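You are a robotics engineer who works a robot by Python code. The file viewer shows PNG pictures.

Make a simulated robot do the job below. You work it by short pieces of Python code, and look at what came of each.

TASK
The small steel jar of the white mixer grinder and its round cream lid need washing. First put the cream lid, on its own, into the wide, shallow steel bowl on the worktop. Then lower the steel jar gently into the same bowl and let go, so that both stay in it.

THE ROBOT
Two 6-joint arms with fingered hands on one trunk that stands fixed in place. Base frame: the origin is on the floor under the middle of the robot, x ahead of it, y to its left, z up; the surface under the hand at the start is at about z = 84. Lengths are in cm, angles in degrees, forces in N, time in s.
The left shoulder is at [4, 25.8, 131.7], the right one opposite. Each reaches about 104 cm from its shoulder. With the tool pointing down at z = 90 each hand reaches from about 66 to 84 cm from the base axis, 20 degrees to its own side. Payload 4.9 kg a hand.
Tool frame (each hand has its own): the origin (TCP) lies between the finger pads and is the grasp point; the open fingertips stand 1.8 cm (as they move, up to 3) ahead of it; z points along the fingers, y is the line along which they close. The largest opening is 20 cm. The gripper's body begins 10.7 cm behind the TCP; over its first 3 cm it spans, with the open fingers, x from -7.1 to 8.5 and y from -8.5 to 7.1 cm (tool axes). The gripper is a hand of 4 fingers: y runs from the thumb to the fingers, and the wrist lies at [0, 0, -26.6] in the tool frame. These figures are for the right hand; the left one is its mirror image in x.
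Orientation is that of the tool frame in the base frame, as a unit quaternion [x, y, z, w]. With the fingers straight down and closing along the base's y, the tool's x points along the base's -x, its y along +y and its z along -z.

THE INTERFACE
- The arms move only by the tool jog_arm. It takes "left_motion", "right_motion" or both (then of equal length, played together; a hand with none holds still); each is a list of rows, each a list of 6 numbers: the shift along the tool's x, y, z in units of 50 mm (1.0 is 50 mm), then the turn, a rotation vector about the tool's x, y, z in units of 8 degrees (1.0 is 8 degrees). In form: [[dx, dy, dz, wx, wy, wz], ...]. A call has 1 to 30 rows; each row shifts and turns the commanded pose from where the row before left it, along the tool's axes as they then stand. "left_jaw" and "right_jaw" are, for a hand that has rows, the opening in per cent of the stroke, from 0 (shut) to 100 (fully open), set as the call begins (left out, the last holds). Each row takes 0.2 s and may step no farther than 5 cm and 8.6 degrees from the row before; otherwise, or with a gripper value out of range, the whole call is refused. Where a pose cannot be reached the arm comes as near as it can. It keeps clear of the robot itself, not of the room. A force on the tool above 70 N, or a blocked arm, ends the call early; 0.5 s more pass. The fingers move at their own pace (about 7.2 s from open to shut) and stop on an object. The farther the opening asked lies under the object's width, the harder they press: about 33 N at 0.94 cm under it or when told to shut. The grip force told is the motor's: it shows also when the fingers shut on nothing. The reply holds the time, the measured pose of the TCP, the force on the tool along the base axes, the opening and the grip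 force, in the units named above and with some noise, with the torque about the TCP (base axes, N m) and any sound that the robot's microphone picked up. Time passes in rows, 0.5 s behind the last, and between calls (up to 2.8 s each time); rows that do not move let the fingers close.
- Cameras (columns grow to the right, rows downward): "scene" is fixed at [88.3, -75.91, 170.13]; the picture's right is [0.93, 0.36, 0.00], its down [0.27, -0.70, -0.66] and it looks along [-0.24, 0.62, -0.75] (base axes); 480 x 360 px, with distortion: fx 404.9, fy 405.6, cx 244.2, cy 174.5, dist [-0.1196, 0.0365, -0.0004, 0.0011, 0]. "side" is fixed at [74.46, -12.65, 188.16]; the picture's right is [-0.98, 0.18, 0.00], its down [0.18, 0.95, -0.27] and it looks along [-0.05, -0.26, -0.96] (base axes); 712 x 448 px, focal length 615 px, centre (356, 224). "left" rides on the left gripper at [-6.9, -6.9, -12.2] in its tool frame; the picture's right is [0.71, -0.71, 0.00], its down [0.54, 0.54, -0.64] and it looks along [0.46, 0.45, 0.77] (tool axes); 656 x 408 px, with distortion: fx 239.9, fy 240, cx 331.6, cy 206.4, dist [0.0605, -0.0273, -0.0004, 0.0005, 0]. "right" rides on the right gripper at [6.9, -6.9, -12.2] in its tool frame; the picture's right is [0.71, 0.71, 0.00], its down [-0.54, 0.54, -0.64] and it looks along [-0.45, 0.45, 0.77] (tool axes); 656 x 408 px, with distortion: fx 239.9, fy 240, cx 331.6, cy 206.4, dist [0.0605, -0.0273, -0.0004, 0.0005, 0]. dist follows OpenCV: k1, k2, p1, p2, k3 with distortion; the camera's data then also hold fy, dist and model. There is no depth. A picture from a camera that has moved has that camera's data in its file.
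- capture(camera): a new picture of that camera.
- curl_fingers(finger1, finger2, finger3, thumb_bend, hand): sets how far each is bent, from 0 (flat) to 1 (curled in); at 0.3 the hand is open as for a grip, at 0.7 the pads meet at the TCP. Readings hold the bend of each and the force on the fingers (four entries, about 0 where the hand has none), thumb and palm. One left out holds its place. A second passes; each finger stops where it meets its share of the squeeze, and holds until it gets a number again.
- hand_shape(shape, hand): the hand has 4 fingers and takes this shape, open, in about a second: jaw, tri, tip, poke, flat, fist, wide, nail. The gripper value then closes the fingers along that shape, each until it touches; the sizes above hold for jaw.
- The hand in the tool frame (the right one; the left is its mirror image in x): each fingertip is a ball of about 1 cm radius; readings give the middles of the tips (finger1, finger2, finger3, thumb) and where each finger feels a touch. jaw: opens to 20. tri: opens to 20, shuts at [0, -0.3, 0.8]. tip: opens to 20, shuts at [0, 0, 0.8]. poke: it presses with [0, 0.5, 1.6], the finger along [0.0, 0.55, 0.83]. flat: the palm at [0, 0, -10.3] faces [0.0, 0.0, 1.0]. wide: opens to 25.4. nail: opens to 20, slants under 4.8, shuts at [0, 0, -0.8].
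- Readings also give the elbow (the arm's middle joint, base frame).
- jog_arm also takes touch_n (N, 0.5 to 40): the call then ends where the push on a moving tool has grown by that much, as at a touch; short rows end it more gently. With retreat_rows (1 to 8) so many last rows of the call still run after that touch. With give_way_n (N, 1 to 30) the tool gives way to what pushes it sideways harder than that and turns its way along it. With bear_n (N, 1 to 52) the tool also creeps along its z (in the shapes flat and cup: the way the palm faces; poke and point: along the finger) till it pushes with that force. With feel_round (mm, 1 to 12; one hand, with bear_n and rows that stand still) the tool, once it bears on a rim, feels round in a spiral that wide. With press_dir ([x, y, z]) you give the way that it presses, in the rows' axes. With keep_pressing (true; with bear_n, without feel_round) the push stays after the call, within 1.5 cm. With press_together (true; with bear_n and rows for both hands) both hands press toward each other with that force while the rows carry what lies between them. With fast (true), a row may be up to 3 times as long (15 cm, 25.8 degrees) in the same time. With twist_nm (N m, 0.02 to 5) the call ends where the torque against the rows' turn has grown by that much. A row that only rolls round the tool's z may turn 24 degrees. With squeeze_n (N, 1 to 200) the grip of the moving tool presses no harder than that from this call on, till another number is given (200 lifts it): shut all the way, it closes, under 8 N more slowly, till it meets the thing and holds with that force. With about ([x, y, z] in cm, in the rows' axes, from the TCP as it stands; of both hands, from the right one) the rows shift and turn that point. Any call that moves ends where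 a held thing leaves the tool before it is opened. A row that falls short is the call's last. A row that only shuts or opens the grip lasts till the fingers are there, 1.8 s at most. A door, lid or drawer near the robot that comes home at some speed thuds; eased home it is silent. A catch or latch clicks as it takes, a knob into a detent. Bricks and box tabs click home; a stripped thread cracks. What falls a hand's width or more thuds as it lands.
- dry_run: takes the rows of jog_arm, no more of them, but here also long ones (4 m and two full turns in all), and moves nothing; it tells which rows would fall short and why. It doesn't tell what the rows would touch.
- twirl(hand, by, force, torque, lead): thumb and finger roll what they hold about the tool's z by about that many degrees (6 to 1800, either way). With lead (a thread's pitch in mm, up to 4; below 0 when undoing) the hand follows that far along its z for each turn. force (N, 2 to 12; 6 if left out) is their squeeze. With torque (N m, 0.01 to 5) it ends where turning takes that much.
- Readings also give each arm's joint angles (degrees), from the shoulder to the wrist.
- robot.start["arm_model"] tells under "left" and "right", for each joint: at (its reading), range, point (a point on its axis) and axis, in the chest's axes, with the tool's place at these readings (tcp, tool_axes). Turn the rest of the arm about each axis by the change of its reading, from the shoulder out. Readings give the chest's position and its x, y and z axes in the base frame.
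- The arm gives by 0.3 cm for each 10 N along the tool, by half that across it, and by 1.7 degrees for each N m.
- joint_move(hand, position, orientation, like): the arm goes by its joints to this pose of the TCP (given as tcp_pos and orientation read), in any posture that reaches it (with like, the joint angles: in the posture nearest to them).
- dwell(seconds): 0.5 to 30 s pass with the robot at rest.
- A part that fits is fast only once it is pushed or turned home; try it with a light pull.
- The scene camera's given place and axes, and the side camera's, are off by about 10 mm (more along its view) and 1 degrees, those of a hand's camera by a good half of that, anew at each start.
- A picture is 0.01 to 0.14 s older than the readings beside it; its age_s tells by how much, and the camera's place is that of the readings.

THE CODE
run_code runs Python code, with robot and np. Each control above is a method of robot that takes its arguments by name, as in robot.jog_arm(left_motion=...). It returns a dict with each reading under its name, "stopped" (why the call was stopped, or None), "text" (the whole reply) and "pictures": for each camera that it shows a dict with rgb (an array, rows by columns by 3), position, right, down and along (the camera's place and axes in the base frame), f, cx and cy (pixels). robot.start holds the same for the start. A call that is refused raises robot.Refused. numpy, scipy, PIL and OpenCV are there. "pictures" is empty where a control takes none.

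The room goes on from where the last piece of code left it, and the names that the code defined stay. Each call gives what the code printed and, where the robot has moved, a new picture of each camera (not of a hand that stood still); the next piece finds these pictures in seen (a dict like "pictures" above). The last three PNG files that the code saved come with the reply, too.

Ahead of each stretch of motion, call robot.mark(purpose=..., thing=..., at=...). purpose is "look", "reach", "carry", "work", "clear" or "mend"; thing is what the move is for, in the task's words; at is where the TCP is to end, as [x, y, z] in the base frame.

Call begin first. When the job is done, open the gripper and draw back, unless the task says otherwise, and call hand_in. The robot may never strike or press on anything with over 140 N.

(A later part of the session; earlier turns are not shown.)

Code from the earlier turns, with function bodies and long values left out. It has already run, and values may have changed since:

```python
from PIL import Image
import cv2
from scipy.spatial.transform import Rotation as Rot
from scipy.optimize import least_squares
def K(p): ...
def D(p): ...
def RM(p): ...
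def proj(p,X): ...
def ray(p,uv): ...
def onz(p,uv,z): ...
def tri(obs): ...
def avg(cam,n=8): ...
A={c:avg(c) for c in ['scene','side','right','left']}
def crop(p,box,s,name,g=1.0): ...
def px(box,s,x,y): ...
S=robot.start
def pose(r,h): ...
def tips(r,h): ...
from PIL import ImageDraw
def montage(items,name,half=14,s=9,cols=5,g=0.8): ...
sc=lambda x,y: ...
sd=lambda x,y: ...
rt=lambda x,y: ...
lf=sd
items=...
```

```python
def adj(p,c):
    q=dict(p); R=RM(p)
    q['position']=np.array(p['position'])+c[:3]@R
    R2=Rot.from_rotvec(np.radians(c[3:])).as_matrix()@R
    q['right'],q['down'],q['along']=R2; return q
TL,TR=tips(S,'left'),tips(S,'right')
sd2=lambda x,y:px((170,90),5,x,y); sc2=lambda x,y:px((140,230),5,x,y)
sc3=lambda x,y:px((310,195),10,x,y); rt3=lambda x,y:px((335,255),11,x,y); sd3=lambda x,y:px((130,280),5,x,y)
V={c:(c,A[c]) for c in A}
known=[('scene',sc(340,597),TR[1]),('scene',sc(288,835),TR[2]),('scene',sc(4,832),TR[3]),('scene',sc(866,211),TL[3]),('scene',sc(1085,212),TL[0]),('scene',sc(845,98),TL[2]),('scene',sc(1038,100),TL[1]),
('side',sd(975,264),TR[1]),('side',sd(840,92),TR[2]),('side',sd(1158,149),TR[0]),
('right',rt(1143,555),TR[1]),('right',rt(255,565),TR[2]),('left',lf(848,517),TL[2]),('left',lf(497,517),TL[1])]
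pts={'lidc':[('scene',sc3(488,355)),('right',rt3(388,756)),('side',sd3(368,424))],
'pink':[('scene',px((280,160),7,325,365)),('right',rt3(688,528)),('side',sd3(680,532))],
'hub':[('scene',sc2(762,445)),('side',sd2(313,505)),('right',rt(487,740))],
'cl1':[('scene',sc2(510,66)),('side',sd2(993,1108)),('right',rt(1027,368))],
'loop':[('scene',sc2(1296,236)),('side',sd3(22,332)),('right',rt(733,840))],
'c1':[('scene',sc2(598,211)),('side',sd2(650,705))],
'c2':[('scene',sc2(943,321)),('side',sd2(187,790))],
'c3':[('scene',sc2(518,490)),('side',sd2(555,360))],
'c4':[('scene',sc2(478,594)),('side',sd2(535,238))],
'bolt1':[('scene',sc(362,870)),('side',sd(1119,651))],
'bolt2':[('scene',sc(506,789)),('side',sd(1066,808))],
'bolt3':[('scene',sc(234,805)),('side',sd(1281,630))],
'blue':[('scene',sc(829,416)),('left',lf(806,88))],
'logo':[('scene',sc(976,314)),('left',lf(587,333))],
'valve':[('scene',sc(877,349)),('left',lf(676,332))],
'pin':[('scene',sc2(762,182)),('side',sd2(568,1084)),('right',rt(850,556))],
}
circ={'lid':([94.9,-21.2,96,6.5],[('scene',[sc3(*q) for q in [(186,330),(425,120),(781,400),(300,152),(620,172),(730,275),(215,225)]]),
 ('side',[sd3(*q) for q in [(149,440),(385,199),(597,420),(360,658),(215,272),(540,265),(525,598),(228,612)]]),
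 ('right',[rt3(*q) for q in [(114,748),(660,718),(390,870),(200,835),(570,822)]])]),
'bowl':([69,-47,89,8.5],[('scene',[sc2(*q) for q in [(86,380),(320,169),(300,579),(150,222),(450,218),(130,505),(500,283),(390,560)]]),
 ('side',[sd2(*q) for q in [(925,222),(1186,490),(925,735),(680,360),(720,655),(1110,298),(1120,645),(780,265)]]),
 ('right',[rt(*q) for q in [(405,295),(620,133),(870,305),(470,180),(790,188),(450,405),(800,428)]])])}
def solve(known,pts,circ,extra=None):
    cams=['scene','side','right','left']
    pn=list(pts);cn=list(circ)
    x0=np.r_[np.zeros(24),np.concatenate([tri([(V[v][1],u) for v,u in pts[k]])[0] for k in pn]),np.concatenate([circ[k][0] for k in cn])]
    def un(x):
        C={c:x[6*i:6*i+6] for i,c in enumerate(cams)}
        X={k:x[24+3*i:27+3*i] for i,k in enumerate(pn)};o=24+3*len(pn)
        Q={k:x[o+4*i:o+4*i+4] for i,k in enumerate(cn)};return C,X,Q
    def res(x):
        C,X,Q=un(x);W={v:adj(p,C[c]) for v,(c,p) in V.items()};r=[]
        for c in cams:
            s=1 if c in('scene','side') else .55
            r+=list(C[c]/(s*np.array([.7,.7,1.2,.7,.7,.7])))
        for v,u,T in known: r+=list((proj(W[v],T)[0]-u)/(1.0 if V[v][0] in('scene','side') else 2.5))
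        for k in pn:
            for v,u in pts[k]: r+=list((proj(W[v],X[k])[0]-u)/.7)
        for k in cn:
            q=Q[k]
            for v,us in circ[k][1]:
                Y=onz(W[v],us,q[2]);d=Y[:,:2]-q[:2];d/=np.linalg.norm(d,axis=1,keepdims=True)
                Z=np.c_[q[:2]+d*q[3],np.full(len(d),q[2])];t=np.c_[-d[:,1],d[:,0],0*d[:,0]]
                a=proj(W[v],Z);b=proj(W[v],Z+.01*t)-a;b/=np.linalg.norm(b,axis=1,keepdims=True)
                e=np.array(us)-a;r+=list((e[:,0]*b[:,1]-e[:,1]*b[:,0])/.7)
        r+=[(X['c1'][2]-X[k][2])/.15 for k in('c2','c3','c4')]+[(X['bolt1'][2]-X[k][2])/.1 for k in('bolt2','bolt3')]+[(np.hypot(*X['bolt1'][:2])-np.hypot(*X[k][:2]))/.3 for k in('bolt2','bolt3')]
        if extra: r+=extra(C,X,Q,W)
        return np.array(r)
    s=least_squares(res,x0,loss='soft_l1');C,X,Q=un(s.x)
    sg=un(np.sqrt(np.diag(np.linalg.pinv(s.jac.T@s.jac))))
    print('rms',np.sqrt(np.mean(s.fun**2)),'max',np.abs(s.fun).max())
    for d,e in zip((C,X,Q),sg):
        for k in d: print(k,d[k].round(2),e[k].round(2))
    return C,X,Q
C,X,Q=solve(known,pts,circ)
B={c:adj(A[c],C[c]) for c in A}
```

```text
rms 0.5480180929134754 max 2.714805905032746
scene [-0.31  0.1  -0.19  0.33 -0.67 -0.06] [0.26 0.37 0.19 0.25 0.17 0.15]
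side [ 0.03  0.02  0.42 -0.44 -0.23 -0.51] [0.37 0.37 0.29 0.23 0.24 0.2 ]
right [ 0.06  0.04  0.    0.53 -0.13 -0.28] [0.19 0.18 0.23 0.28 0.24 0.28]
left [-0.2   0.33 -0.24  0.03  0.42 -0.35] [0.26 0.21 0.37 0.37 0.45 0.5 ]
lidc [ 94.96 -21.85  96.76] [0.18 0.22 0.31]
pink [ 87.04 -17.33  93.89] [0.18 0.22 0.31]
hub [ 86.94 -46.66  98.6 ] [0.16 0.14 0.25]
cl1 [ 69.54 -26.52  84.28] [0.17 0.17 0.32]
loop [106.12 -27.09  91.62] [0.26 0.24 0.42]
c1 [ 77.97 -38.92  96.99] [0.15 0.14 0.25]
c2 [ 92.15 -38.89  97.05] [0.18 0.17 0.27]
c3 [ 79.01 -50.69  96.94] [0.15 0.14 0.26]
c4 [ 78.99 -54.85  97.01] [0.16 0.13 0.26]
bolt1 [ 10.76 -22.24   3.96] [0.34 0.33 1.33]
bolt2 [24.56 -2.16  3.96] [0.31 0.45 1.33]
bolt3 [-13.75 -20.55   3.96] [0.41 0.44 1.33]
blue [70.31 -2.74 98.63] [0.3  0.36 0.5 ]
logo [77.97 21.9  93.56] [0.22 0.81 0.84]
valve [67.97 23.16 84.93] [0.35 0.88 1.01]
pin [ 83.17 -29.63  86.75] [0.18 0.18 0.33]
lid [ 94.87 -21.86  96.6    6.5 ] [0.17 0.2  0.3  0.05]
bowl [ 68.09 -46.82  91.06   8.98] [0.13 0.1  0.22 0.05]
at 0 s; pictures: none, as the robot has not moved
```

```python
def circle(c,r,n=90):
    a=np.linspace(0,2*np.pi,n);return np.c_[c[0]+r*np.cos(a),c[1]+r*np.sin(a),np.full(n,c[2])]
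def over(p,box,s,curves,name,g=0.8):
    a=(255*(p['rgb']/255.)**g).astype(np.uint8)
    im=Image.fromarray(a).crop(box);im=im.resize((im.width*s,im.height*s),Image.BICUBIC);d=ImageDraw.Draw(im)
    cols=[(0,255,0),(0,255,255),(255,255,0),(255,0,0),(80,120,255),(255,128,0),(255,0,255)]
    for i,cv in enumerate(curves):
        u=(proj(p,cv)-box[:2]+.5)*s-.5
        for x,y in u: d.ellipse([x-1,y-1,x+1,y+1],fill=cols[i%7])
    if name: im.save(name)
    return im
print('handle L',tri([(B['scene'],sc(1042,480)),(B['side'],sd3(630,778))]))
print('handle R',tri([(B['scene'],sc(1101,508)),(B['side'],sd3(410,775))]))
print('cable loop',tri([(B['scene'],sc2(650,95)),(B['side'],sd2(720,1098)),(B['right'],rt(915,555))]))
print('jar rim scene',onz(B['scene'],[sc3(*q) for q in [(147,630),(190,750),(420,857),(540,800),(592,700),(175,540)]],84.1).round(1))
print('jar rim side',onz(B['side'],[sd3(*q) for q in [(598,350),(621,400),(540,592)]],84.1).round(1))
print('edge',onz(B['side'],[sd(718,0),sd(790,480),sd(845,820)],84).round(1),onz(B['scene'],[sc(608,785),sc(755,515),sc(440,1070)],84).round(1))
print('wall',onz(B['side'],[sd(262,100),sd(290,800)],84).round(1),onz(B['scene'],[sc(1140,1050),sc(1240,620)],84).round(1))
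cs=[circle([94.87,-21.86,96.6],6.5),circle([94.87,-21.86,84.1],5.5),circle([94.87,-21.86,92.8],4.4),circle([94.87,-21.86,95.7],4.2),circle([87.04,-17.33,93.4],4.3),circle([87.04,-17.33,84],3.8)]
over(B['scene'],(290,150,410,300),7,cs,'a.png')
over(B['right'],(335,255,415,345),11,cs,'b.png')
over(B['side'],(130,280,330,448),5,cs,'c.png')
```

```text
handle L (array([ 88.02037045, -10.95546219, 105.6964155 ]), [array([-2.2, -0.1]), array([-3.6,  1.4])])
handle R (array([ 93.0173758 , -12.15804834, 105.81507703]), [array([-0.3,  0. ]), array([-0.4,  0.2])])
cable loop (array([ 77.94809232, -28.44009495,  89.65773184]), [array([ 3.3, -0.4]), array([ 1. , -4.5]), array([ 1.9, -1.2])])
jar rim scene [[ 89.7 -23.3  84.1]
 [ 91.5 -26.1  84.1]
 [ 97.2 -27.   84.1]
 [ 99.7 -24.6  84.1]
 [100.4 -21.5  84.1]
 [ 89.8 -20.6  84.1]]
jar rim side [[ 90.1 -24.1  84.1]
 [ 89.5 -22.3  84.1]
 [ 93.  -16.8  84.1]]
edge [[ 59.3 -86.7  84. ]
 [ 62.5 -37.8  84. ]
 [ 64.   -9.3  84. ]] [[ 62.6 -34.6  84. ]
 [ 63.7  -3.2  84. ]
 [ 60.8 -59.3  84. ]]
wall [[104.1 -84.1  84. ]
 [107.8 -19.4  84. ]] [[106.2 -40.9  84. ]
 [109.    0.5  84. ]]
at 0 s; pictures: a.png, b.png, c.png
```

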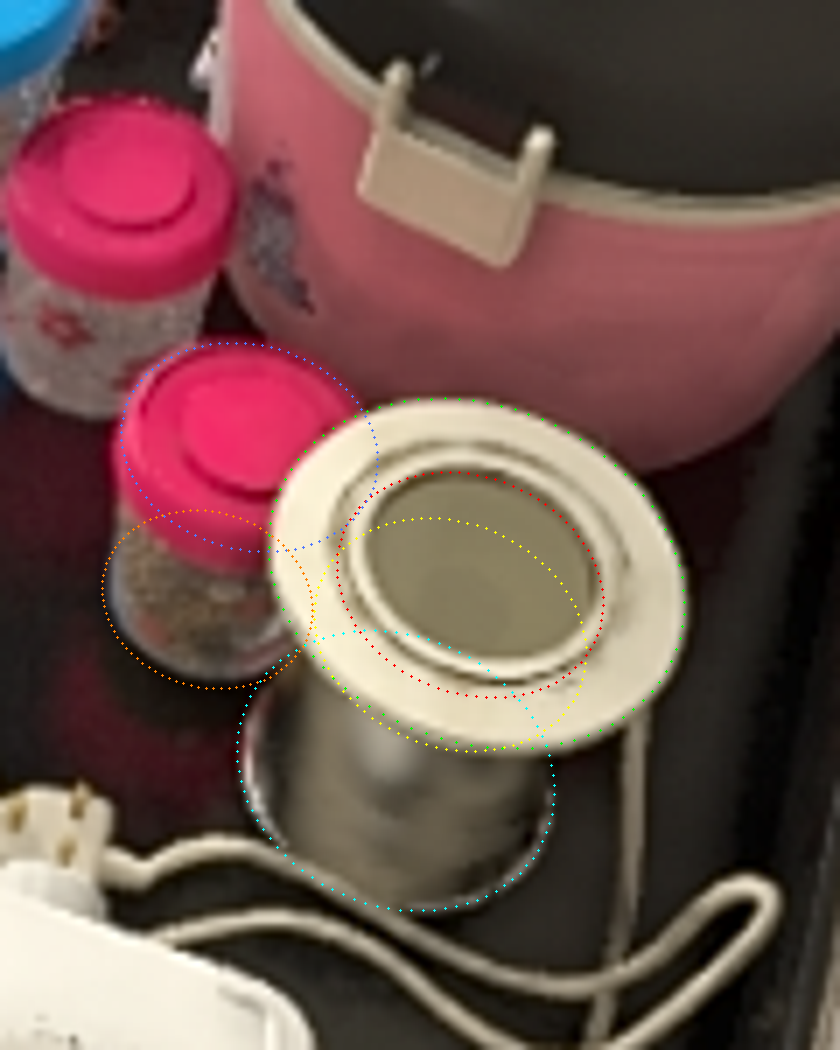

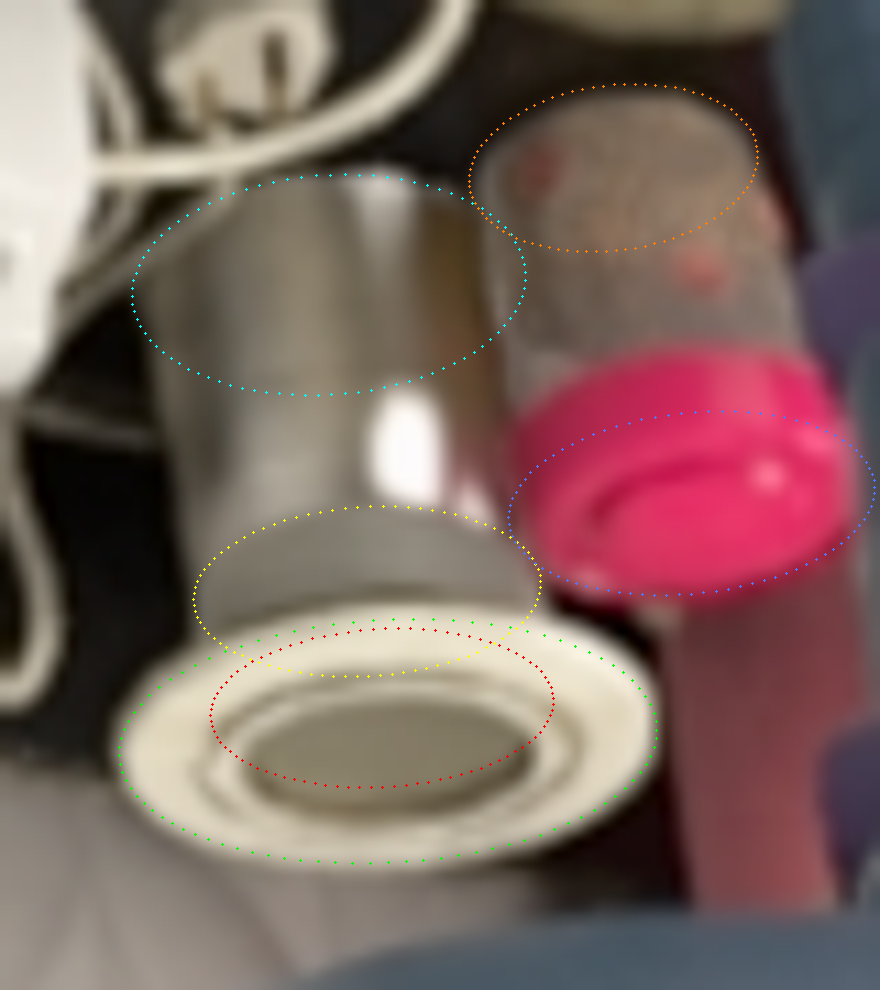

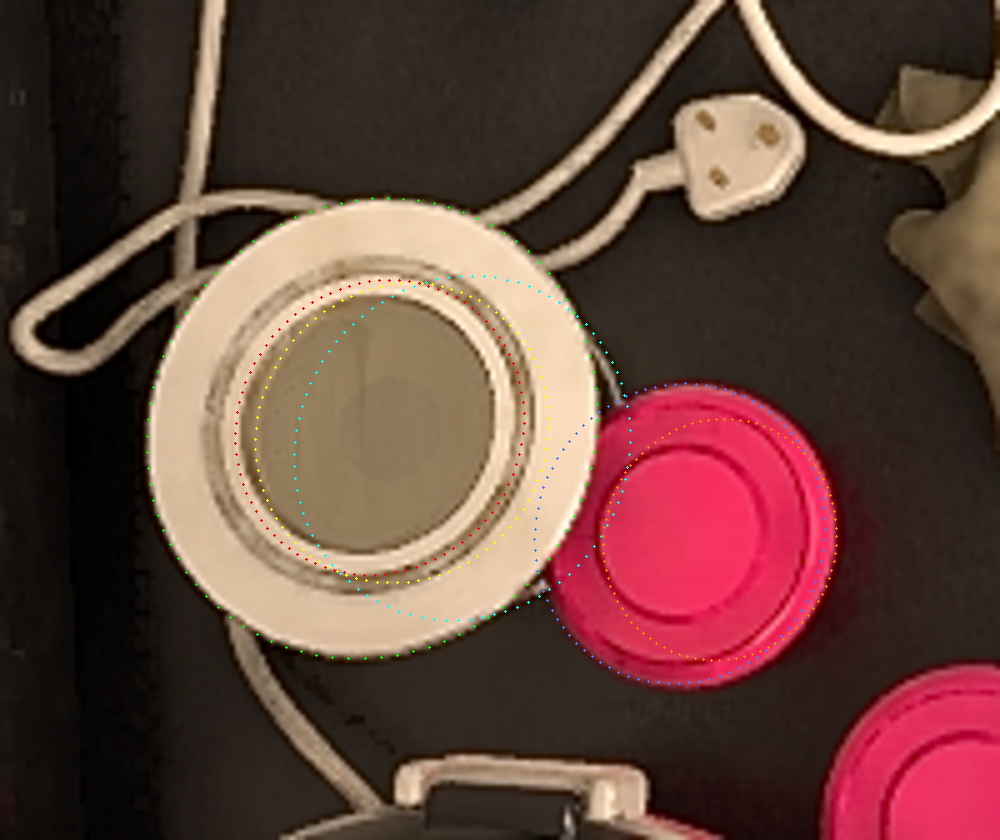

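```python
from scipy.spatial.transform import Slerp
from scipy.interpolate import CubicSpline, PchipInterpolator
def ori(az,th,roll=0):
    R0=Rot.from_matrix(np.diag([-1.,1,-1]))
    return Rot.from_euler('z',az,degrees=True)*Rot.from_euler('y',-th,degrees=True)*R0*Rot.from_euler('z',roll,degrees=True)
def torows(p0,R0,poses):
    rows=[]
    for p,R in poses:
        rows.append(list(R0.inv().apply(p-p0)/5)+list(np.degrees((R0.inv()*R).as_rotvec())/8));p0,R0=p,R
    return [[float(v) for v in r] for r in rows]
def path(way,n,ease=True):
    Ps=np.array([w[0] for w in way],float);Rs=Rot.concatenate([w[1] for w in way])
    d=np.linalg.norm(np.diff(Ps,axis=0),axis=1)+np.degrees((Rs[:-1].inv()*Rs[1:]).magnitude())*.2+1e-6
    s=np.r_[0,np.cumsum(d)]/d.sum();s[-1]=1
    t=np.arange(1,n+1)/n
    if ease: t=0.75*(t*t*(3-2*t))+0.25*t
    t=np.clip(t,0,1)
    f=PchipInterpolator(s,Ps);g=Slerp(s,Rs)
    return [(f(u),g(u)) for u in t]
AM=S['arm_model']['right']
def fk(q):
    p=np.array(AM['tcp'],float);R=Rot.from_matrix(np.array(AM['tool_axes']).T)
    for i in range(6,-1,-1):
        a=np.array(AM['axis'][i]);
        if np.linalg.norm(a)<.5: continue
        r=Rot.from_rotvec(a/np.linalg.norm(a)*np.radians(q[i]-AM['at'][i]));c=np.array(AM['point'][i]);p=c+r.apply(p-c);R=r*R
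    return p+[0,0,131.7],R
def ik(p,R,q0):
    idx=[0,1,3,4,5,6]
    def f(x):
        q=np.zeros(7);q[idx]=x;a,b=fk(q);return np.r_[a-p,np.degrees((b.inv()*R).as_rotvec())*.4]
    rg=np.array(AM['range'])[idx]
    s=least_squares(f,np.clip(np.array(q0)[idx],rg[:,0]+.01,rg[:,1]-.01),bounds=(rg[:,0],rg[:,1]));q=np.zeros(7);q[idx]=s.x;return q,np.linalg.norm(s.fun)
cmd=(np.array(AM['tcp'])+[0,0,131.7],pose(S,'right')[1])
LID=np.array([94.87,-21.86,96.3])
for az,th in [(20,35),(20,38),(20,42),(12,36),(25,40)]:
    R=ori(az,th);g=LID-R.apply([0,0,1.6])
    ps=path([cmd,(g-R.apply([0,0,12]),R),(g,R)],12)+[(g-[0,0,3],R)]
    q=AM['at'];out=[]
    for p_,R_ in ps: q,e=ik(p_,R_,q);out.append((q.round(0),round(e,2)))
    print(az,th,g.round(1),out[-2],out[-1])
    if th==38: print(*out,sep='\n')
    print(robot.dry_run(right_motion=torows(*cmd,ps))['text'])
p,R=pose(S,'right')
for nm,o in {'f2 pip':[(B['scene'],sc(298,543)),(B['side'],sd(1001,200)),(B['right'],rt(1210,890))],'f3 pip':[(B['scene'],sc(236,750)),(B['side'],sd(873,47)),(B['right'],rt(175,890))],'f3 dip':[(B['scene'],sc(274,810)),(B['side'],sd(846,82)),(B['right'],rt(218,665))],'f2 base':[(B['scene'],sc(215,520)),(B['side'],sd(1027,102))]}.items():
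    Xp,e=tri(o);print(nm,R.inv().apply(Xp-p).round(1),e)
```

```text
20 35 [ 94.  -22.2  97.6] (array([-55., 147.,   0.,  87.,  74.,  38., -50.]), np.float64(25.24)) (array([-58., 147.,   0.,  86.,  75.,  39., -52.]), np.float64(25.86))
right hand would fall short: row 4, 5, 6, 7, 8, 9, 10, 11, 12, 13 (row 4: joint 2 at its end (1 is at the shoulder); short by 4.2 cm and 4.0 degrees; another posture of the arm reaches the last pose)
right fingertips at the last pose, as now bent (base frame): [[86.0, -25.0, 87.7], [90.7, -11.7, 94.0], [102.8, -18.9, 100.2], [98.2, -32.3, 94.0]]
20 38 [ 93.9 -22.2  97.6] (array([-56., 147.,   0.,  87.,  76.,  39., -53.]), np.float64(24.79)) (array([-58., 147.,   0.,  87.,  77.,  40., -55.]), np.float64(25.43))
(array([ -7., 118.,   0., 107., -91.,  88., 101.]), np.float64(0.0))
(array([-13., 130.,   0., 106., -76.,  73., 102.]), np.float64(0.0))
(array([-19., 141.,   0., 105., -61.,  60.,  99.]), np.float64(0.0))
(array([-23., 147.,   0., 104., -49.,  47.,  95.]), np.float64(1.3))
(array([-26., 147.,   0., 104., -37.,  34.,  86.]), np.float64(4.3))
(array([-30., 147.,   0., 103., -15.,  21.,  65.]), np.float64(7.33))
(array([-35., 147.,   0., 100.,  28.,  17.,  18.]), np.float64(10.43))
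(array([-40., 147.,   0.,  97.,  60.,  22., -21.]), np.float64(13.58))
(array([-45., 147.,   0.,  94.,  70.,  29., -41.]), np.float64(16.67))
(array([-49., 147.,   0.,  91.,  74.,  34., -47.]), np.float64(20.11))
(array([-53., 147.,   0.,  89.,  75.,  37., -51.]), np.float64(23.04))
(array([-56., 147.,   0.,  87.,  76.,  39., -53.]), np.float64(24.79))
(array([-58., 147.,   0.,  87.,  77.,  40., -55.]), np.float64(25.43))
right hand would fall short: row 4, 5, 6, 7, 8, 9, 10, 11, 12, 13 (row 4: joint 2 at its end (1 is at the shoulder); short by 2.9 cm and 3.0 degrees; another posture of the arm reaches the last pose)
right fingertips at the last pose, as now bent (base frame): [[86.3, -25.0, 87.2], [90.6, -11.8, 93.9], [102.4, -19.1, 100.7], [98.1, -32.3, 93.9]]
20 42 [ 93.9 -22.2  97.5] (array([-56., 147.,   0.,  87.,  79.,  41., -57.]), np.float64(24.24)) (array([-59., 147.,   0.,  87.,  79.,  42., -59.]), np.float64(24.91))
right hand would fall short: row 4, 5, 6, 7, 8, 9, 10, 11, 12, 13 (row 4: joint 2 at its end (1 is at the shoulder); short by 1.1 cm and 1.0 degrees; another posture of the arm reaches the last pose)
right fingertips at the last pose, as now bent (base frame): [[86.7, -24.8, 86.6], [90.6, -11.8, 93.9], [102.0, -19.2, 101.2], [98.1, -32.3, 93.9]]
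12 36 [ 94.  -22.1  97.6] (array([-55., 147.,   0.,  89.,  79.,  36., -49.]), np.float64(25.54)) (array([-57., 147.,   0.,  88.,  80.,  37., -51.]), np.float64(26.15))
right hand would fall short: row 4, 5, 6, 7, 8, 9, 10, 11, 12, 13 (row 4: joint 2 at its end (1 is at the shoulder); short by 5.3 cm and 4.0 degrees; another posture of the arm reaches the last pose)
right fingertips at the last pose, as now bent (base frame): [[85.8, -23.8, 87.6], [92.1, -11.3, 94.0], [103.0, -20.1, 100.4], [96.7, -32.7, 94.0]]
25 40 [ 93.9 -22.3  97.5] (array([-57., 147.,   0.,  86.,  74.,  41., -56.]), np.float64(24.29)) (array([-59., 147.,   0.,  86.,  76.,  42., -58.]), np.float64(24.95))
right hand would fall short: row 4, 5, 6, 7, 8, 9, 10, 11, 12, 13 (row 4: joint 2 at its end (1 is at the shoulder); short by 0.9 cm and 1.0 degrees; another posture of the arm reaches the last pose)
right fingertips at the last pose, as now bent (base frame): [[86.8, -25.6, 86.9], [89.8, -12.2, 93.9], [102.0, -18.5, 100.9], [99.1, -32.0, 93.9]]
f2 pip [-0.   9.6 -5.3] [array([-1.6,  0.5]), array([-1.3,  1.8]), array([1., 2.])]
f3 pip [-9.3  0.  -5.2] [array([0.4, 1. ]), array([ 0.8, -0.7]), array([1.8, 1. ])]
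f3 dip [-10.7   0.1  -1.1] [array([ 1. , -0.1]), array([ 0.2, -1.9]), array([ 2. , -1.1])]
f2 base [ -0.3   6.  -10.6] [array([-1.6, -0.5]), array([-1.8,  1.4])]
at 0 s; pictures: scene, side
```

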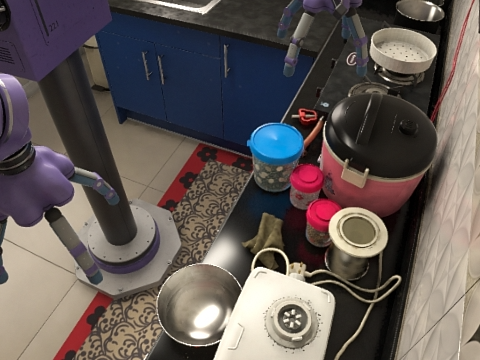

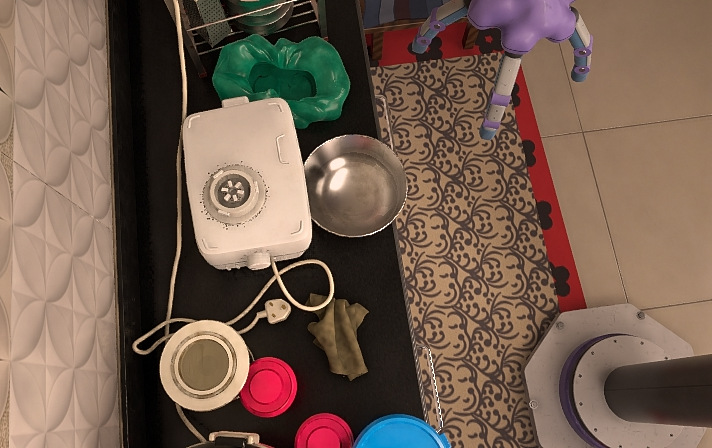

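```python
def rod(a,t):
    Kx=np.array([[0,-a[2],a[1]],[a[2],0,-a[0]],[-a[1],a[0],0]]);return np.eye(3)+np.sin(t)*Kx+(1-np.cos(t))*Kx@Kx
def fk(q,h='right',full=False):
    AM=S['arm_model'][h];Rm=np.eye(3);t=np.zeros(3);J=[]
    for i in range(7):
        a=np.array(AM['axis'][i]);c=np.array(AM['point'][i]);J.append(Rm@c+t+[0,0,131.7])
        if np.linalg.norm(a)<.5: continue
        r=rod(a/np.linalg.norm(a),np.radians(q[i]-AM['at'][i]));t=t+Rm@(c-r@c);Rm=Rm@r
    p=Rm@np.array(AM['tcp'])+t+[0,0,131.7];R=Rot.from_matrix(Rm@np.array(AM['tool_axes']).T)
    return (p,R,np.array(J)) if full else (p,R)
def ik(p,R,q0,h='right'):
    AM=S['arm_model'][h];idx=[0,1,3,4,5,6]
    def f(x):
        q=np.zeros(7);q[idx]=x;a,b=fk(q,h);return np.r_[a-p,np.degrees((b.inv()*R).as_rotvec())*.4]
    rg=np.array(AM['range'])[idx]
    s=least_squares(f,np.clip(np.array(q0)[idx],rg[:,0]+.01,rg[:,1]-.01),bounds=(rg[:,0],rg[:,1]),max_nfev=60);q=np.zeros(7);q[idx]=s.x;return q,np.linalg.norm(s.fun)
rng=np.random.default_rng(0)
def allik(p,R,h='right',n=40):
    rg=np.array(S['arm_model'][h]['range']);out=[]
    for i in range(n):
        q,e=ik(p,R,rng.uniform(rg[:,0],rg[:,1]),h)
        if e<.05 and not any(np.abs(q-o).max()<2 for o in out): out.append(q)
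    return out
BOWL=np.array([68.09,-46.82,91.06])
for nm,c,az,th,h in [('lid',LID,20,38,'right'),('lid',LID,20,45,'right'),('lid',LID,5,38,'right'),('jar',LID-[0,0,3],10,40,'right'),('bowl',BOWL,0,38,'right'),('bowl',BOWL,20,38,'right'),('start',cmd[0]-[0,0,1.6],-22.7,0,'right'),('lid',LID,-25,65,'left')]:
    R=ori(az,th);g=c-R.apply([0,0,1.6])
    print(nm,az,th,h)
    for q in allik(g,R,h): print('   ',q.round(0),'elbow',fk(q,h,True)[2][3].round(0))
```

```text
lid 20 38 right
    [ 63.   2.   0.  33.  35. -72. -95.] elbow [ 39. -27. 118.]
lid 20 45 right
    [ 55.   2.   0.  44.  38. -68. -97.] elbow [ 36. -27. 113.]
lid 5 38 right
    [ 59.  -2.   0.  39.  21. -72. -74.] elbow [ 38. -25. 116.]
    [ 59.  -2.   0.  39. 162.  72.  66.] elbow [ 38. -25. 116.]
jar 10 40 right
    [ 57.  -1.   0.  38.  25. -66. -83.] elbow [ 37. -25. 114.]
bowl 0 38 right
    [-53. 141.   0. 100.   1. -12.  56.] elbow [ 29. -49. 147.]
    [ 10.  39.   0. 100.  60. -83. -59.] elbow [ 12. -49. 104.]
bowl 20 38 right
    [ 11.  44.   0.  93.  79. -80. -86.] elbow [ 13. -52. 106.]
    [-54. 136.   0.  93.  54.  12. -30.] elbow [ 27. -52. 145.]
    [  11.   44.    0.   93. -146.   80.   48.] elbow [ 13. -52. 106.]
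start -22.7 0 right
    [  -1.  109.    0.  107.  139. -100.  -20.] elbow [  8. -61. 144.]
    [  -1.  109.    0.  107. -103.  100.   98.] elbow [  8. -61. 144.]
lid -25 65 left
at 0 s; pictures: none, as the robot has not moved
```

```python
q0=np.array(S['arm_model']['right']['at']);qL=np.array([63,2,0,33,35,-72,-95.])
def segd(p,a,b):
    t=np.clip((p-a)@(b-a)/((b-a)@(b-a)),0,1);return np.linalg.norm(p-a-t*(b-a))
TT=np.array([[14.6,0,-1.5],[0,11,.8],[-14.6,0,-1.5],[0,-11,.8]])
for tgt,az,th in [([87,-24.7,108],20,38),([82,-26,112],15,38),([75,-32,114],5,35)]:
    q1,e=ik(np.array(tgt,float),ori(az,th),qL);print(tgt,q1.round(0),e)
    for t in np.linspace(0,1,11):
        p,R,J=fk(q0+(q1-q0)*t,full=True);T=p+R.apply(TT)
        print(' ',p.round(0),R.apply([0,0,1]).round(2),'dev',segd(p,cmd[0],np.array(tgt)).round(1),'tips',T.min(0).round(0),T.max(0).round(0),'elb',J[3].round(0),'wr',J[5].round(0))
```

```text
[87, -24.7, 108] [  53.    5.    0.   67.   48. -102.  -78.] 5.825638229685684e-14
  [ 46. -53. 114.] [ 0.  0. -1.] dev 0.0 tips [ 33. -63. 113.] [ 60. -43. 115.] elb [  8. -61. 144.] wr [ 46. -53. 140.]
  [ 56. -48. 116.] [ 0.35  0.33 -0.88] dev 4.0 tips [ 41. -58. 112.] [ 69. -37. 122.] elb [  7. -63. 138.] wr [ 46. -57. 140.]
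  [ 64. -46. 124.] [ 0.65  0.54 -0.53] dev 12.7 tips [ 53. -54. 114.] [ 73. -36. 135.] elb [  7. -63. 131.] wr [ 47. -60. 138.]
  [ 70. -48. 133.] [ 0.84  0.53 -0.09] dev 23.6 tips [ 65. -57. 119.] [ 76. -38. 147.] elb [  9. -62. 125.] wr [ 48. -62. 135.]
  [ 74. -55. 140.] [0.92 0.3  0.27] dev 33.0 tips [ 70. -64. 125.] [ 79. -44. 153.] elb [ 12. -60. 119.] wr [ 50. -63. 132.]
  [ 77. -63. 140.] [ 0.91 -0.05  0.41] dev 38.4 tips [ 70. -74. 127.] [ 81. -52. 152.] elb [ 16. -57. 115.] wr [ 53. -61. 129.]
  [ 80. -68. 135.] [ 0.89 -0.36  0.29] dev 39.1 tips [ 73. -78. 121.] [ 84. -59. 147.] elb [ 20. -53. 111.] wr [ 56. -59. 127.]
  [ 84. -67. 125.] [ 0.87 -0.48 -0.02] dev 35.6 tips [ 80. -76. 111.] [ 90. -58. 139.] elb [ 25. -48. 109.] wr [ 61. -54. 125.]
  [ 88. -58. 115.] [ 0.85 -0.38 -0.37] dev 27.9 tips [ 83. -67. 103.] [ 93. -49. 129.] elb [ 29. -42. 109.] wr [ 65. -48. 125.]
  [ 89. -42. 109.] [ 0.76 -0.1  -0.64] dev 15.7 tips [ 79. -53.  99.] [ 97. -32. 121.] elb [ 33. -36. 110.] wr [ 69. -40. 126.]
  [ 87. -25. 108.] [ 0.58  0.21 -0.79] dev 0.0 tips [ 75. -35. 100.] [ 97. -14. 118.] elb [ 36. -29. 112.] wr [ 72. -30. 129.]
[82, -26, 112] [  48.    6.    0.   82.   53. -115.  -64.] 3.000813886182491e-12
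  [ 46. -53. 114.] [ 0.  0. -1.] dev 0.0 tips [ 33. -63. 113.] [ 60. -43. 115.] elb [  8. -61. 144.] wr [ 46. -53. 140.]
  [ 55. -47. 116.] [ 0.34  0.34 -0.87] dev 2.7 tips [ 41. -57. 111.] [ 69. -36. 122.] elb [  7. -63. 138.] wr [ 46. -56. 139.]
  [ 64. -43. 123.] [ 0.64  0.56 -0.52] dev 10.8 tips [ 53. -52. 114.] [ 72. -34. 135.] elb [  7. -63. 131.] wr [ 46. -58. 137.]
  [ 69. -44. 133.] [ 0.83  0.55 -0.07] dev 21.5 tips [ 65. -53. 120.] [ 76. -35. 147.] elb [  9. -62. 125.] wr [ 47. -59. 135.]
  [ 73. -50. 141.] [0.9  0.32 0.29] dev 31.0 tips [ 69. -60. 127.] [ 78. -40. 154.] elb [ 12. -60. 119.] wr [ 49. -59. 133.]
  [ 76. -58. 142.] [ 0.9  -0.04  0.43] dev 36.3 tips [ 68. -69. 129.] [ 80. -48. 154.] elb [ 15. -57. 115.] wr [ 52. -57. 131.]
  [ 78. -64. 137.] [ 0.89 -0.35  0.3 ] dev 36.6 tips [ 71. -74. 124.] [ 83. -54. 149.] elb [ 19. -53. 111.] wr [ 55. -54. 129.]
  [ 81. -63. 128.] [ 0.88 -0.48 -0.01] dev 32.5 tips [ 77. -72. 115.] [ 87. -55. 141.] elb [ 23. -48. 109.] wr [ 58. -50. 128.]
  [ 84. -55. 119.] [ 0.85 -0.37 -0.36] dev 24.7 tips [ 79. -64. 106.] [ 90. -46. 132.] elb [ 27. -42. 108.] wr [ 61. -45. 129.]
  [ 84. -41. 113.] [ 0.76 -0.12 -0.64] dev 13.5 tips [ 75. -52. 103.] [ 92. -31. 125.] elb [ 31. -36. 108.] wr [ 64. -38. 130.]
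  [ 82. -26. 112.] [ 0.59  0.16 -0.79] dev 0.0 tips [ 70. -36. 104.] [ 92. -15. 122.] elb [ 34. -29. 109.] wr [ 66. -30. 133.]
[75, -32, 114] [  44.   12.    0.   96.   63. -132.  -44.] 2.36876142725271e-14
  [ 46. -53. 114.] [ 0.  0. -1.] dev 0.0 tips [ 33. -63. 113.] [ 60. -43. 115.] elb [  8. -61. 144.] wr [ 46. -53. 140.]
  [ 55. -46. 116.] [ 0.35  0.35 -0.87] dev 2.2 tips [ 41. -56. 111.] [ 68. -35. 122.] elb [  7. -63. 138.] wr [ 46. -55. 139.]
  [ 63. -41. 124.] [ 0.64  0.58 -0.51] dev 10.0 tips [ 52. -49. 114.] [ 72. -31. 135.] elb [  7. -63. 132.] wr [ 46. -56. 137.]
  [ 69. -41. 134.] [ 0.82  0.56 -0.05] dev 20.7 tips [ 64. -49. 121.] [ 75. -32. 148.] elb [  9. -63. 126.] wr [ 47. -56. 136.]
  [ 72. -48. 142.] [0.9  0.31 0.32] dev 30.2 tips [ 68. -56. 129.] [ 77. -38. 155.] elb [ 11. -61. 121.] wr [ 48. -56. 134.]
  [ 74. -56. 144.] [ 0.9  -0.06  0.43] dev 35.1 tips [ 66. -65. 132.] [ 78. -46. 154.] elb [ 14. -58. 116.] wr [ 50. -54. 132.]
  [ 75. -62. 139.] [ 0.89 -0.38  0.27] dev 34.5 tips [ 68. -71. 127.] [ 80. -53. 149.] elb [ 17. -55. 112.] wr [ 52. -52. 131.]
  [ 77. -61. 129.] [ 0.87 -0.49 -0.06] dev 29.4 tips [ 72. -69. 118.] [ 83. -53. 142.] elb [ 21. -50. 109.] wr [ 54. -48. 131.]
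  [ 78. -54. 121.] [ 0.82 -0.39 -0.41] dev 21.0 tips [ 73. -63. 109.] [ 85. -46. 133.] elb [ 25. -45. 107.] wr [ 56. -44. 132.]
  [ 77. -43. 115.] [ 0.72 -0.17 -0.68] dev 10.7 tips [ 68. -54. 106.] [ 85. -33. 127.] elb [ 28. -40. 107.] wr [ 58. -39. 133.]
  [ 75. -32. 114.] [ 0.57  0.05 -0.82] dev 0.0 tips [ 62. -43. 107.] [ 86. -21. 124.] elb [ 32. -34. 108.] wr [ 60. -33. 136.]
at 0 s; pictures: none, as the robot has not moved
```

```python
RG=ori(18,38);G=LID-RG.apply([0,0,1.6]);PRE=G-RG.apply([0,0,19])
q1,e=ik(PRE,RG,qL);print(PRE,q1.round(0))
robot.mark(purpose='reach',thing='cream lid',at=[float(v) for v in G.round(1)])
try:
    r=robot.joint_move(hand='right',position=[float(v) for v in PRE],orientation=[float(v) for v in RG.as_quat()],like=[float(v) for v in q1]);print(r['text']);cmd=(PRE,RG)
except robot.Refused as ex: print('refused',ex)
```

```text
[ 82.80810553 -25.77914709 112.53302152] [  50.    6.    0.   80.   55. -114.  -67.]
time: 7.7
left_tcp_pos: [76.13, 5.41, 121.87]
left_orientation: [0.197, 0.98, 0.0, 0.001]
left_contact_force: [0.0, 0.3, -0.3]
left_ft_torque: [0.0, 0.0, 0.01]
left_grip_width: 19.97
left_gripper_force: 0.0
left_shape: jaw
left_bend: [0.3, 0.3, 0.3, 0.3]
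left_finger forces: [0.0, 0.1, 0.0, 0.1, 0.0, 0.0]
left_fingertips: [[-11.04, 0.0, 0.85], [0.0, 10.98, 0.87], [11.04, -0.01, 0.82], [0.01, -11.0, 0.78]]
left_joint angles: [90.2, -15.8, 0.0, 24.1, 63.1, -151.5, 146.2]
left_elbow: [39.79, 15.84, 134.94]
right_tcp_pos: [82.76, -25.73, 112.53]
right_orientation: [-0.148, 0.934, 0.05, 0.32]
right_contact_force: [0.1, -0.1, 0.3]
right_ft_torque: [0.01, 0.03, 0.01]
right_grip_width: 20.01
right_gripper_force: 0.0
right_shape: jaw
right_bend: [0.3, 0.3, 0.3, 0.3]
right_finger forces: [0.0, 0.0, 0.0, 0.0, 0.0, 0.0]
right_fingertips: [[11.04, 0.01, 0.78], [-0.01, 10.87, 0.78], [-10.95, -0.04, 0.81], [-0.03, -11.04, 0.81]]
right_joint angles: [50.3, 6.0, 0.0, 79.4, 54.5, -114.4, -67.0]
right_elbow: [34.78, -29.67, 110.38]
chest position: [-0.02, 0.03, 131.74]
chest axes: [[1.0, 0.0, 0.0], [0.0, 1.0, -0.0001], [0.0, 0.0001, 1.0]]
at 8 s; pictures: scene, right, side
```

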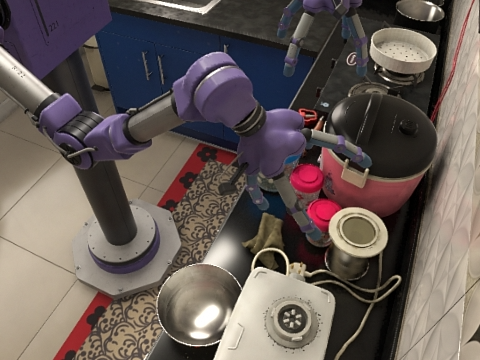

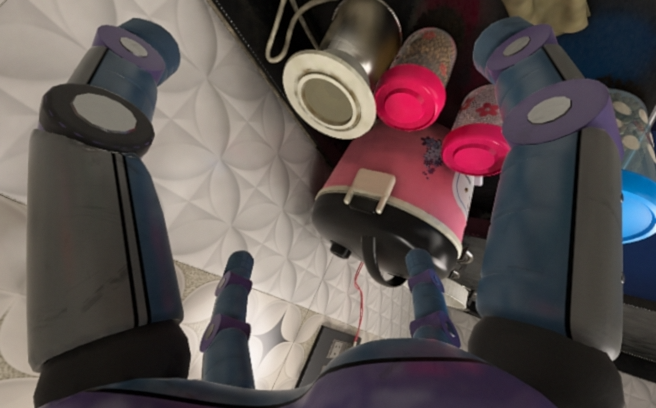

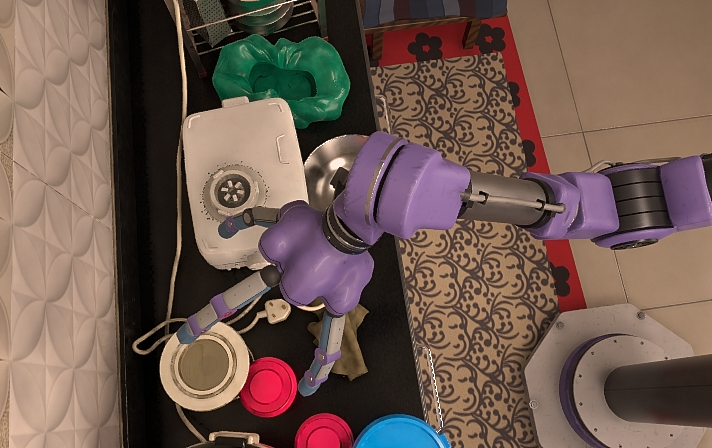

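```python
def show(r):
    print('stopped',r['stopped'],'t',r['time'])
    print('\n'.join(l for l in r['text'].split('\n') if not l.startswith(('left_','chest','time'))))
r=robot.hand_shape(shape='tip',hand='right');show(r);r1=r
A1={c:avg(c) for c in ['scene','side','right']}
B1={c:adj(A1[c],C[c]) for c in A1}
T1=tips(r,'right')
over(B1['right'],(260,0,480,220),5,cs,'a.png')
crop(A1['right'],(270,20,410,150),8,'b.png')
montage([(B1[c],proj(B1[c],T1[i])[0]) for c in ['scene','side'] for i in range(4)],'c.png',cols=4,s=10)
```

```text
stopped None t 8.6
right_tcp_pos: [82.76, -25.75, 112.52]
right_orientation: [-0.147, 0.934, 0.05, 0.321]
right_contact_force: [0.3, -0.2, 0.6]
right_ft_torque: [-0.01, 0.0, 0.0]
right_grip_width: 20.01
right_gripper_force: 0.1
right_shape: tip
right_bend: [0.0, 0.3, 0.0, 0.3]
right_finger forces: [0.1, 0.0, 0.0, 0.1, 0.0, 0.0]
right_fingertips: [[14.4, 0.04, -1.06], [-0.01, 10.87, 0.78], [-14.18, -0.02, -1.01], [-0.03, -11.04, 0.81]]
right_joint angles: [50.3, 6.0, 0.0, 79.4, 54.5, -114.4, -67.0]
right_elbow: [34.78, -29.67, 110.38]
at 9 s; pictures: scene, side, a.png, b.png, c.png
```

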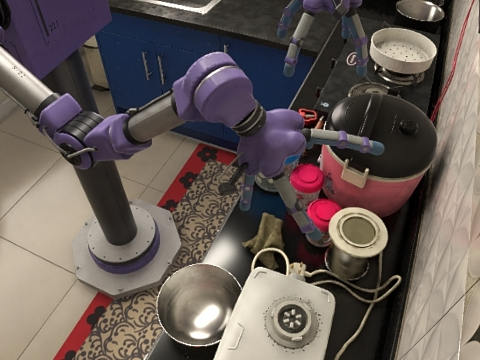

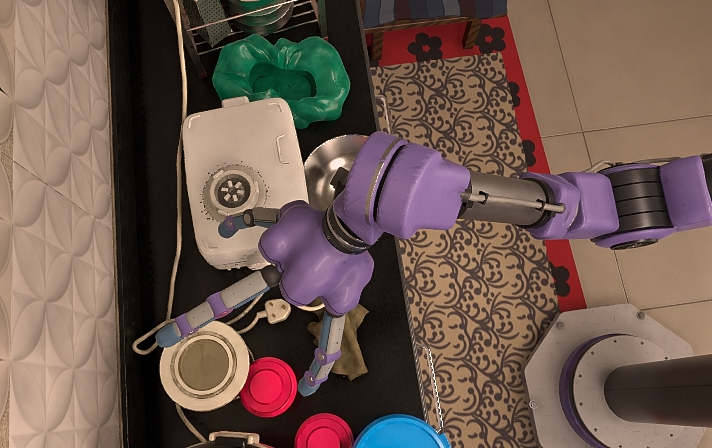

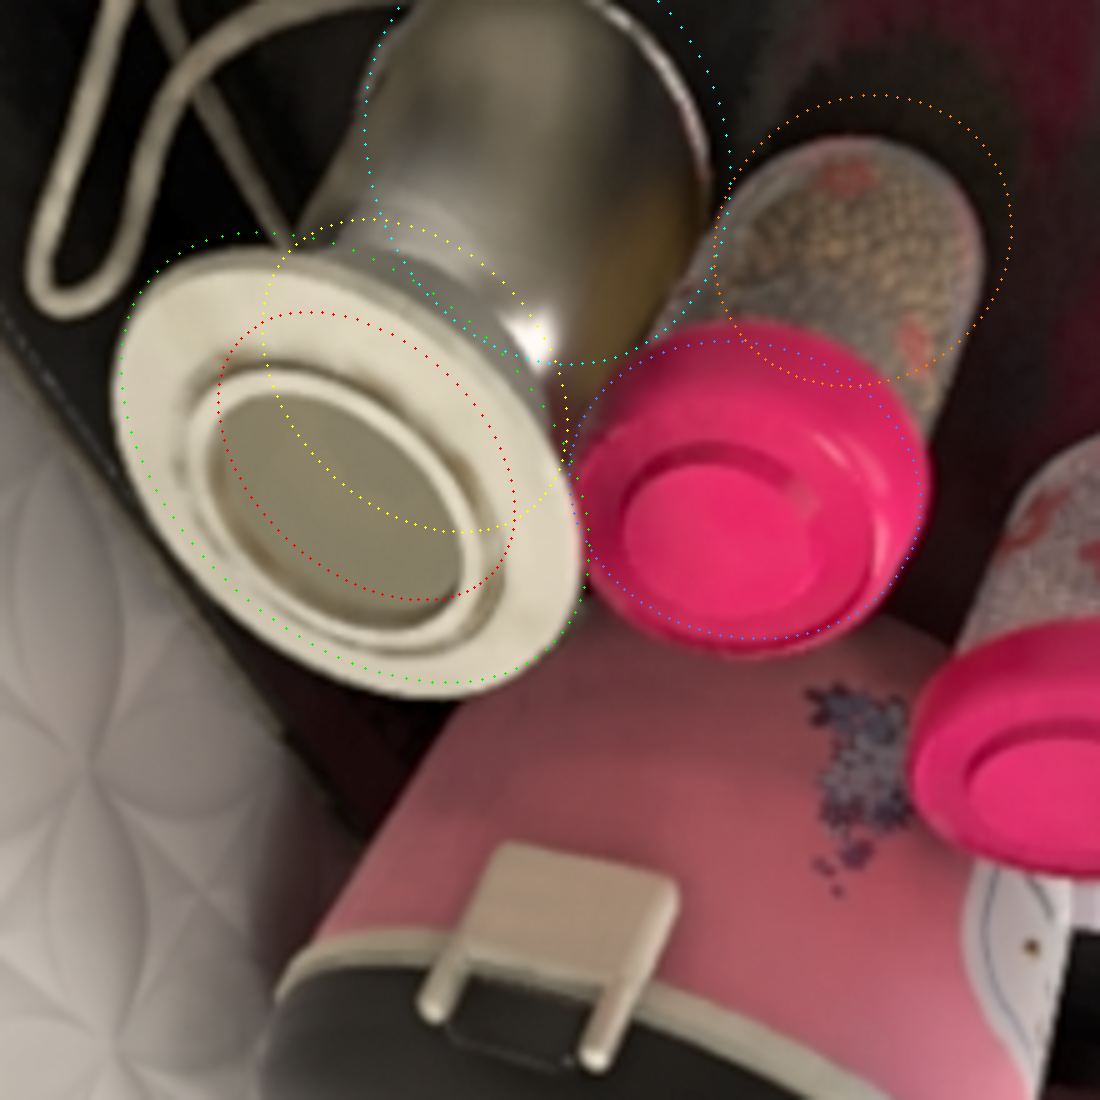

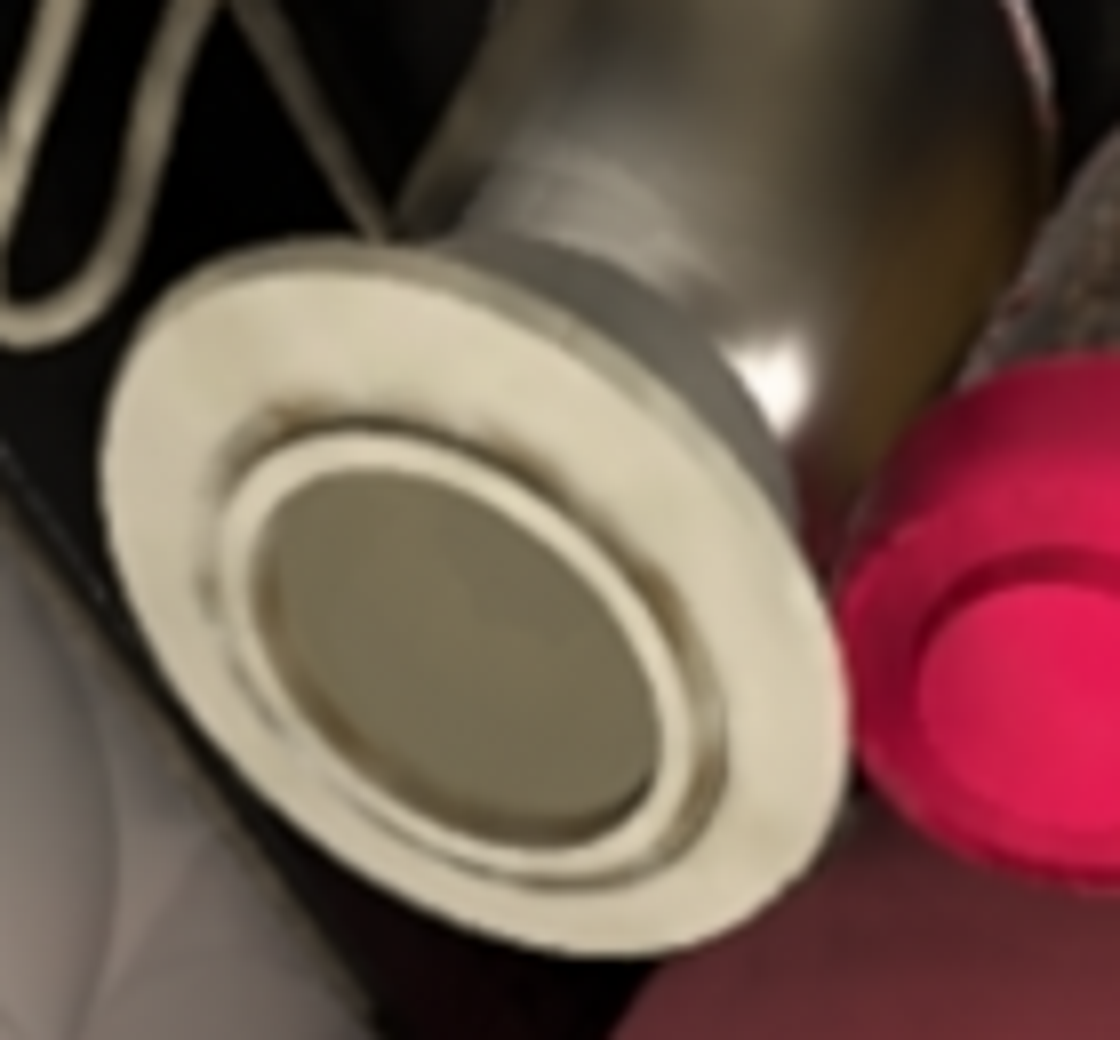

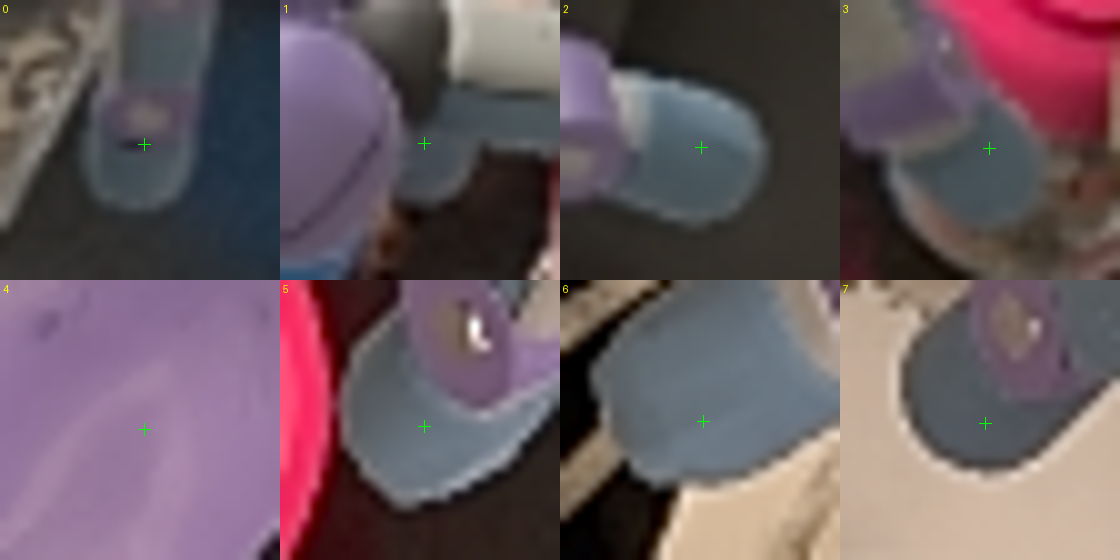

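```python
V['r1']=('right',A1['right'])
ra=lambda x,y:px((260,0),5,x,y); rb=lambda x,y:px((270,20),8,x,y)
def off(c,i,dx,dy): return (c,proj(B1[c],T1[i])[0]+np.array([dx,dy])/10,T1[i])
known+=[off('scene',0,-5,10),off('scene',1,0,3),off('scene',2,-5,3),off('scene',3,-15,10),off('side',1,-4,-8),off('side',2,-20,-20),off('side',3,0,-33)]
pts['lidc'].append(('r1',rb(440,657)));del pts['lidc']
pts['pink'].append(('r1',ra(720,542)));pts['loop'].append(('r1',ra(55,300)))
pts['hR']=[('scene',px((290,150),7,541,138)),('side',sd3(410,776)),('r1',ra(434,1005))]
pts['hL']=[('scene',px((290,150),7,398,73)),('r1',ra(595,1056))]
pts['hRb']=[('scene',px((290,150),7,507,266)),('r1',ra(502,845))]
pts['hLb']=[('scene',px((290,150),7,360,195)),('r1',ra(672,880))]
circ['lid'][1].append(('r1',[rb(*q) for q in [(101,480),(150,660),(300,830),(450,922),(620,958),(780,885),(848,730),(330,272),(520,335),(700,475),(170,325)]]))
circ['ring']=([94.9,-21.9,97.3,3.9],[('r1',[rb(*q) for q in [(235,570),(360,450),(530,510),(660,670),(676,760),(540,856),(370,782),(270,665)]]),
 ('scene',[sc3(*q) for q in [(312,330),(450,205),(670,390),(520,505),(590,255),(375,445)]]),
 ('side',[sd3(*q) for q in [(232,430),(375,285),(506,420),(360,562)]])])
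circ['jarrim']=([94.9,-21.9,84.1,5.4],[('r1',[ra(*q) for q in [(358,100),(385,35),(620,5),(680,80),(712,170)]]),('scene',[sc3(*q) for q in [(147,630),(190,750),(420,857),(540,800),(592,700),(175,540)]]),('side',[sd3(*q) for q in [(598,350),(621,400),(540,592)]])])
C,X,Q=solve(known,pts,circ)
B={c:adj(A[c],C[c]) for c in A};B1={c:adj(A1[c],C[c]) for c in A1}
l=Q['lid']
cs=[circle(l[:3],l[3]),circle(l[:3]-[0,0,.6],l[3]),circle([l[0],l[1],93],4.4),circle(Q['ring'][:3],Q['ring'][3]),circle([*X['pink'][:2],93.4],4.1),circle(Q['jarrim'][:3],Q['jarrim'][3])]
over(B1['right'],(260,0,460,160),6,cs,'a.png')
```

```text
rms 0.6830917930208901 max 3.24584503385566
scene [-0.15  0.07 -0.22  0.29 -0.58  0.02] [0.22 0.29 0.15 0.21 0.15 0.12]
side [ 0.07  0.22  0.3  -0.5  -0.2  -0.42] [0.28 0.3  0.18 0.2  0.19 0.11]
right [ 0.27 -0.14 -0.39  0.65 -0.09 -0.46] [0.18 0.13 0.12 0.17 0.23 0.21]
left [-0.22  0.33 -0.22  0.05  0.33 -0.39] [0.25 0.21 0.38 0.37 0.41 0.52]
pink [ 86.96 -17.14  94.  ] [0.13 0.13 0.19]
hub [ 86.99 -46.55  98.62] [0.12 0.11 0.19]
cl1 [ 69.5  -26.38  84.32] [0.13 0.13 0.25]
loop [106.12 -26.87  91.51] [0.21 0.15 0.26]
c1 [ 77.99 -38.8   96.99] [0.11 0.11 0.19]
c2 [ 92.19 -38.75  97.05] [0.13 0.13 0.22]
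c3 [ 79.05 -50.59  96.94] [0.12 0.12 0.21]
c4 [ 79.04 -54.75  97.01] [0.12 0.12 0.21]
bolt1 [ 10.79 -22.28   4.24] [0.33 0.31 1.15]
bolt2 [24.56 -2.21  4.24] [0.3  0.42 1.15]
bolt3 [-13.69 -20.65   4.24] [0.39 0.38 1.15]
blue [70.3  -2.74 98.78] [0.3  0.36 0.5 ]
logo [77.91 21.69 93.88] [0.21 0.81 0.83]
valve [67.94 23.   85.22] [0.33 0.86 0.98]
pin [ 83.17 -29.49  86.8 ] [0.14 0.13 0.26]
hR [ 93.05 -11.93 105.42] [0.12 0.13 0.17]
hL [ 88.36 -10.5  105.43] [0.16 0.28 0.21]
hRb [ 93.43 -11.89  99.62] [0.19 0.27 0.25]
hLb [ 88.25 -10.67  99.69] [0.17 0.31 0.27]
lid [ 94.84 -21.71  96.95   6.44] [0.12 0.1  0.16 0.04]
bowl [ 68.08 -46.73  90.98   9.02] [0.1  0.09 0.17 0.04]
ring [ 94.94 -21.75  96.94   3.9 ] [0.12 0.11 0.16 0.04]
jarrim [ 95.02 -21.75  84.03   5.45] [0.15 0.14 0.28 0.06]
at 9 s; pictures: a.png
```

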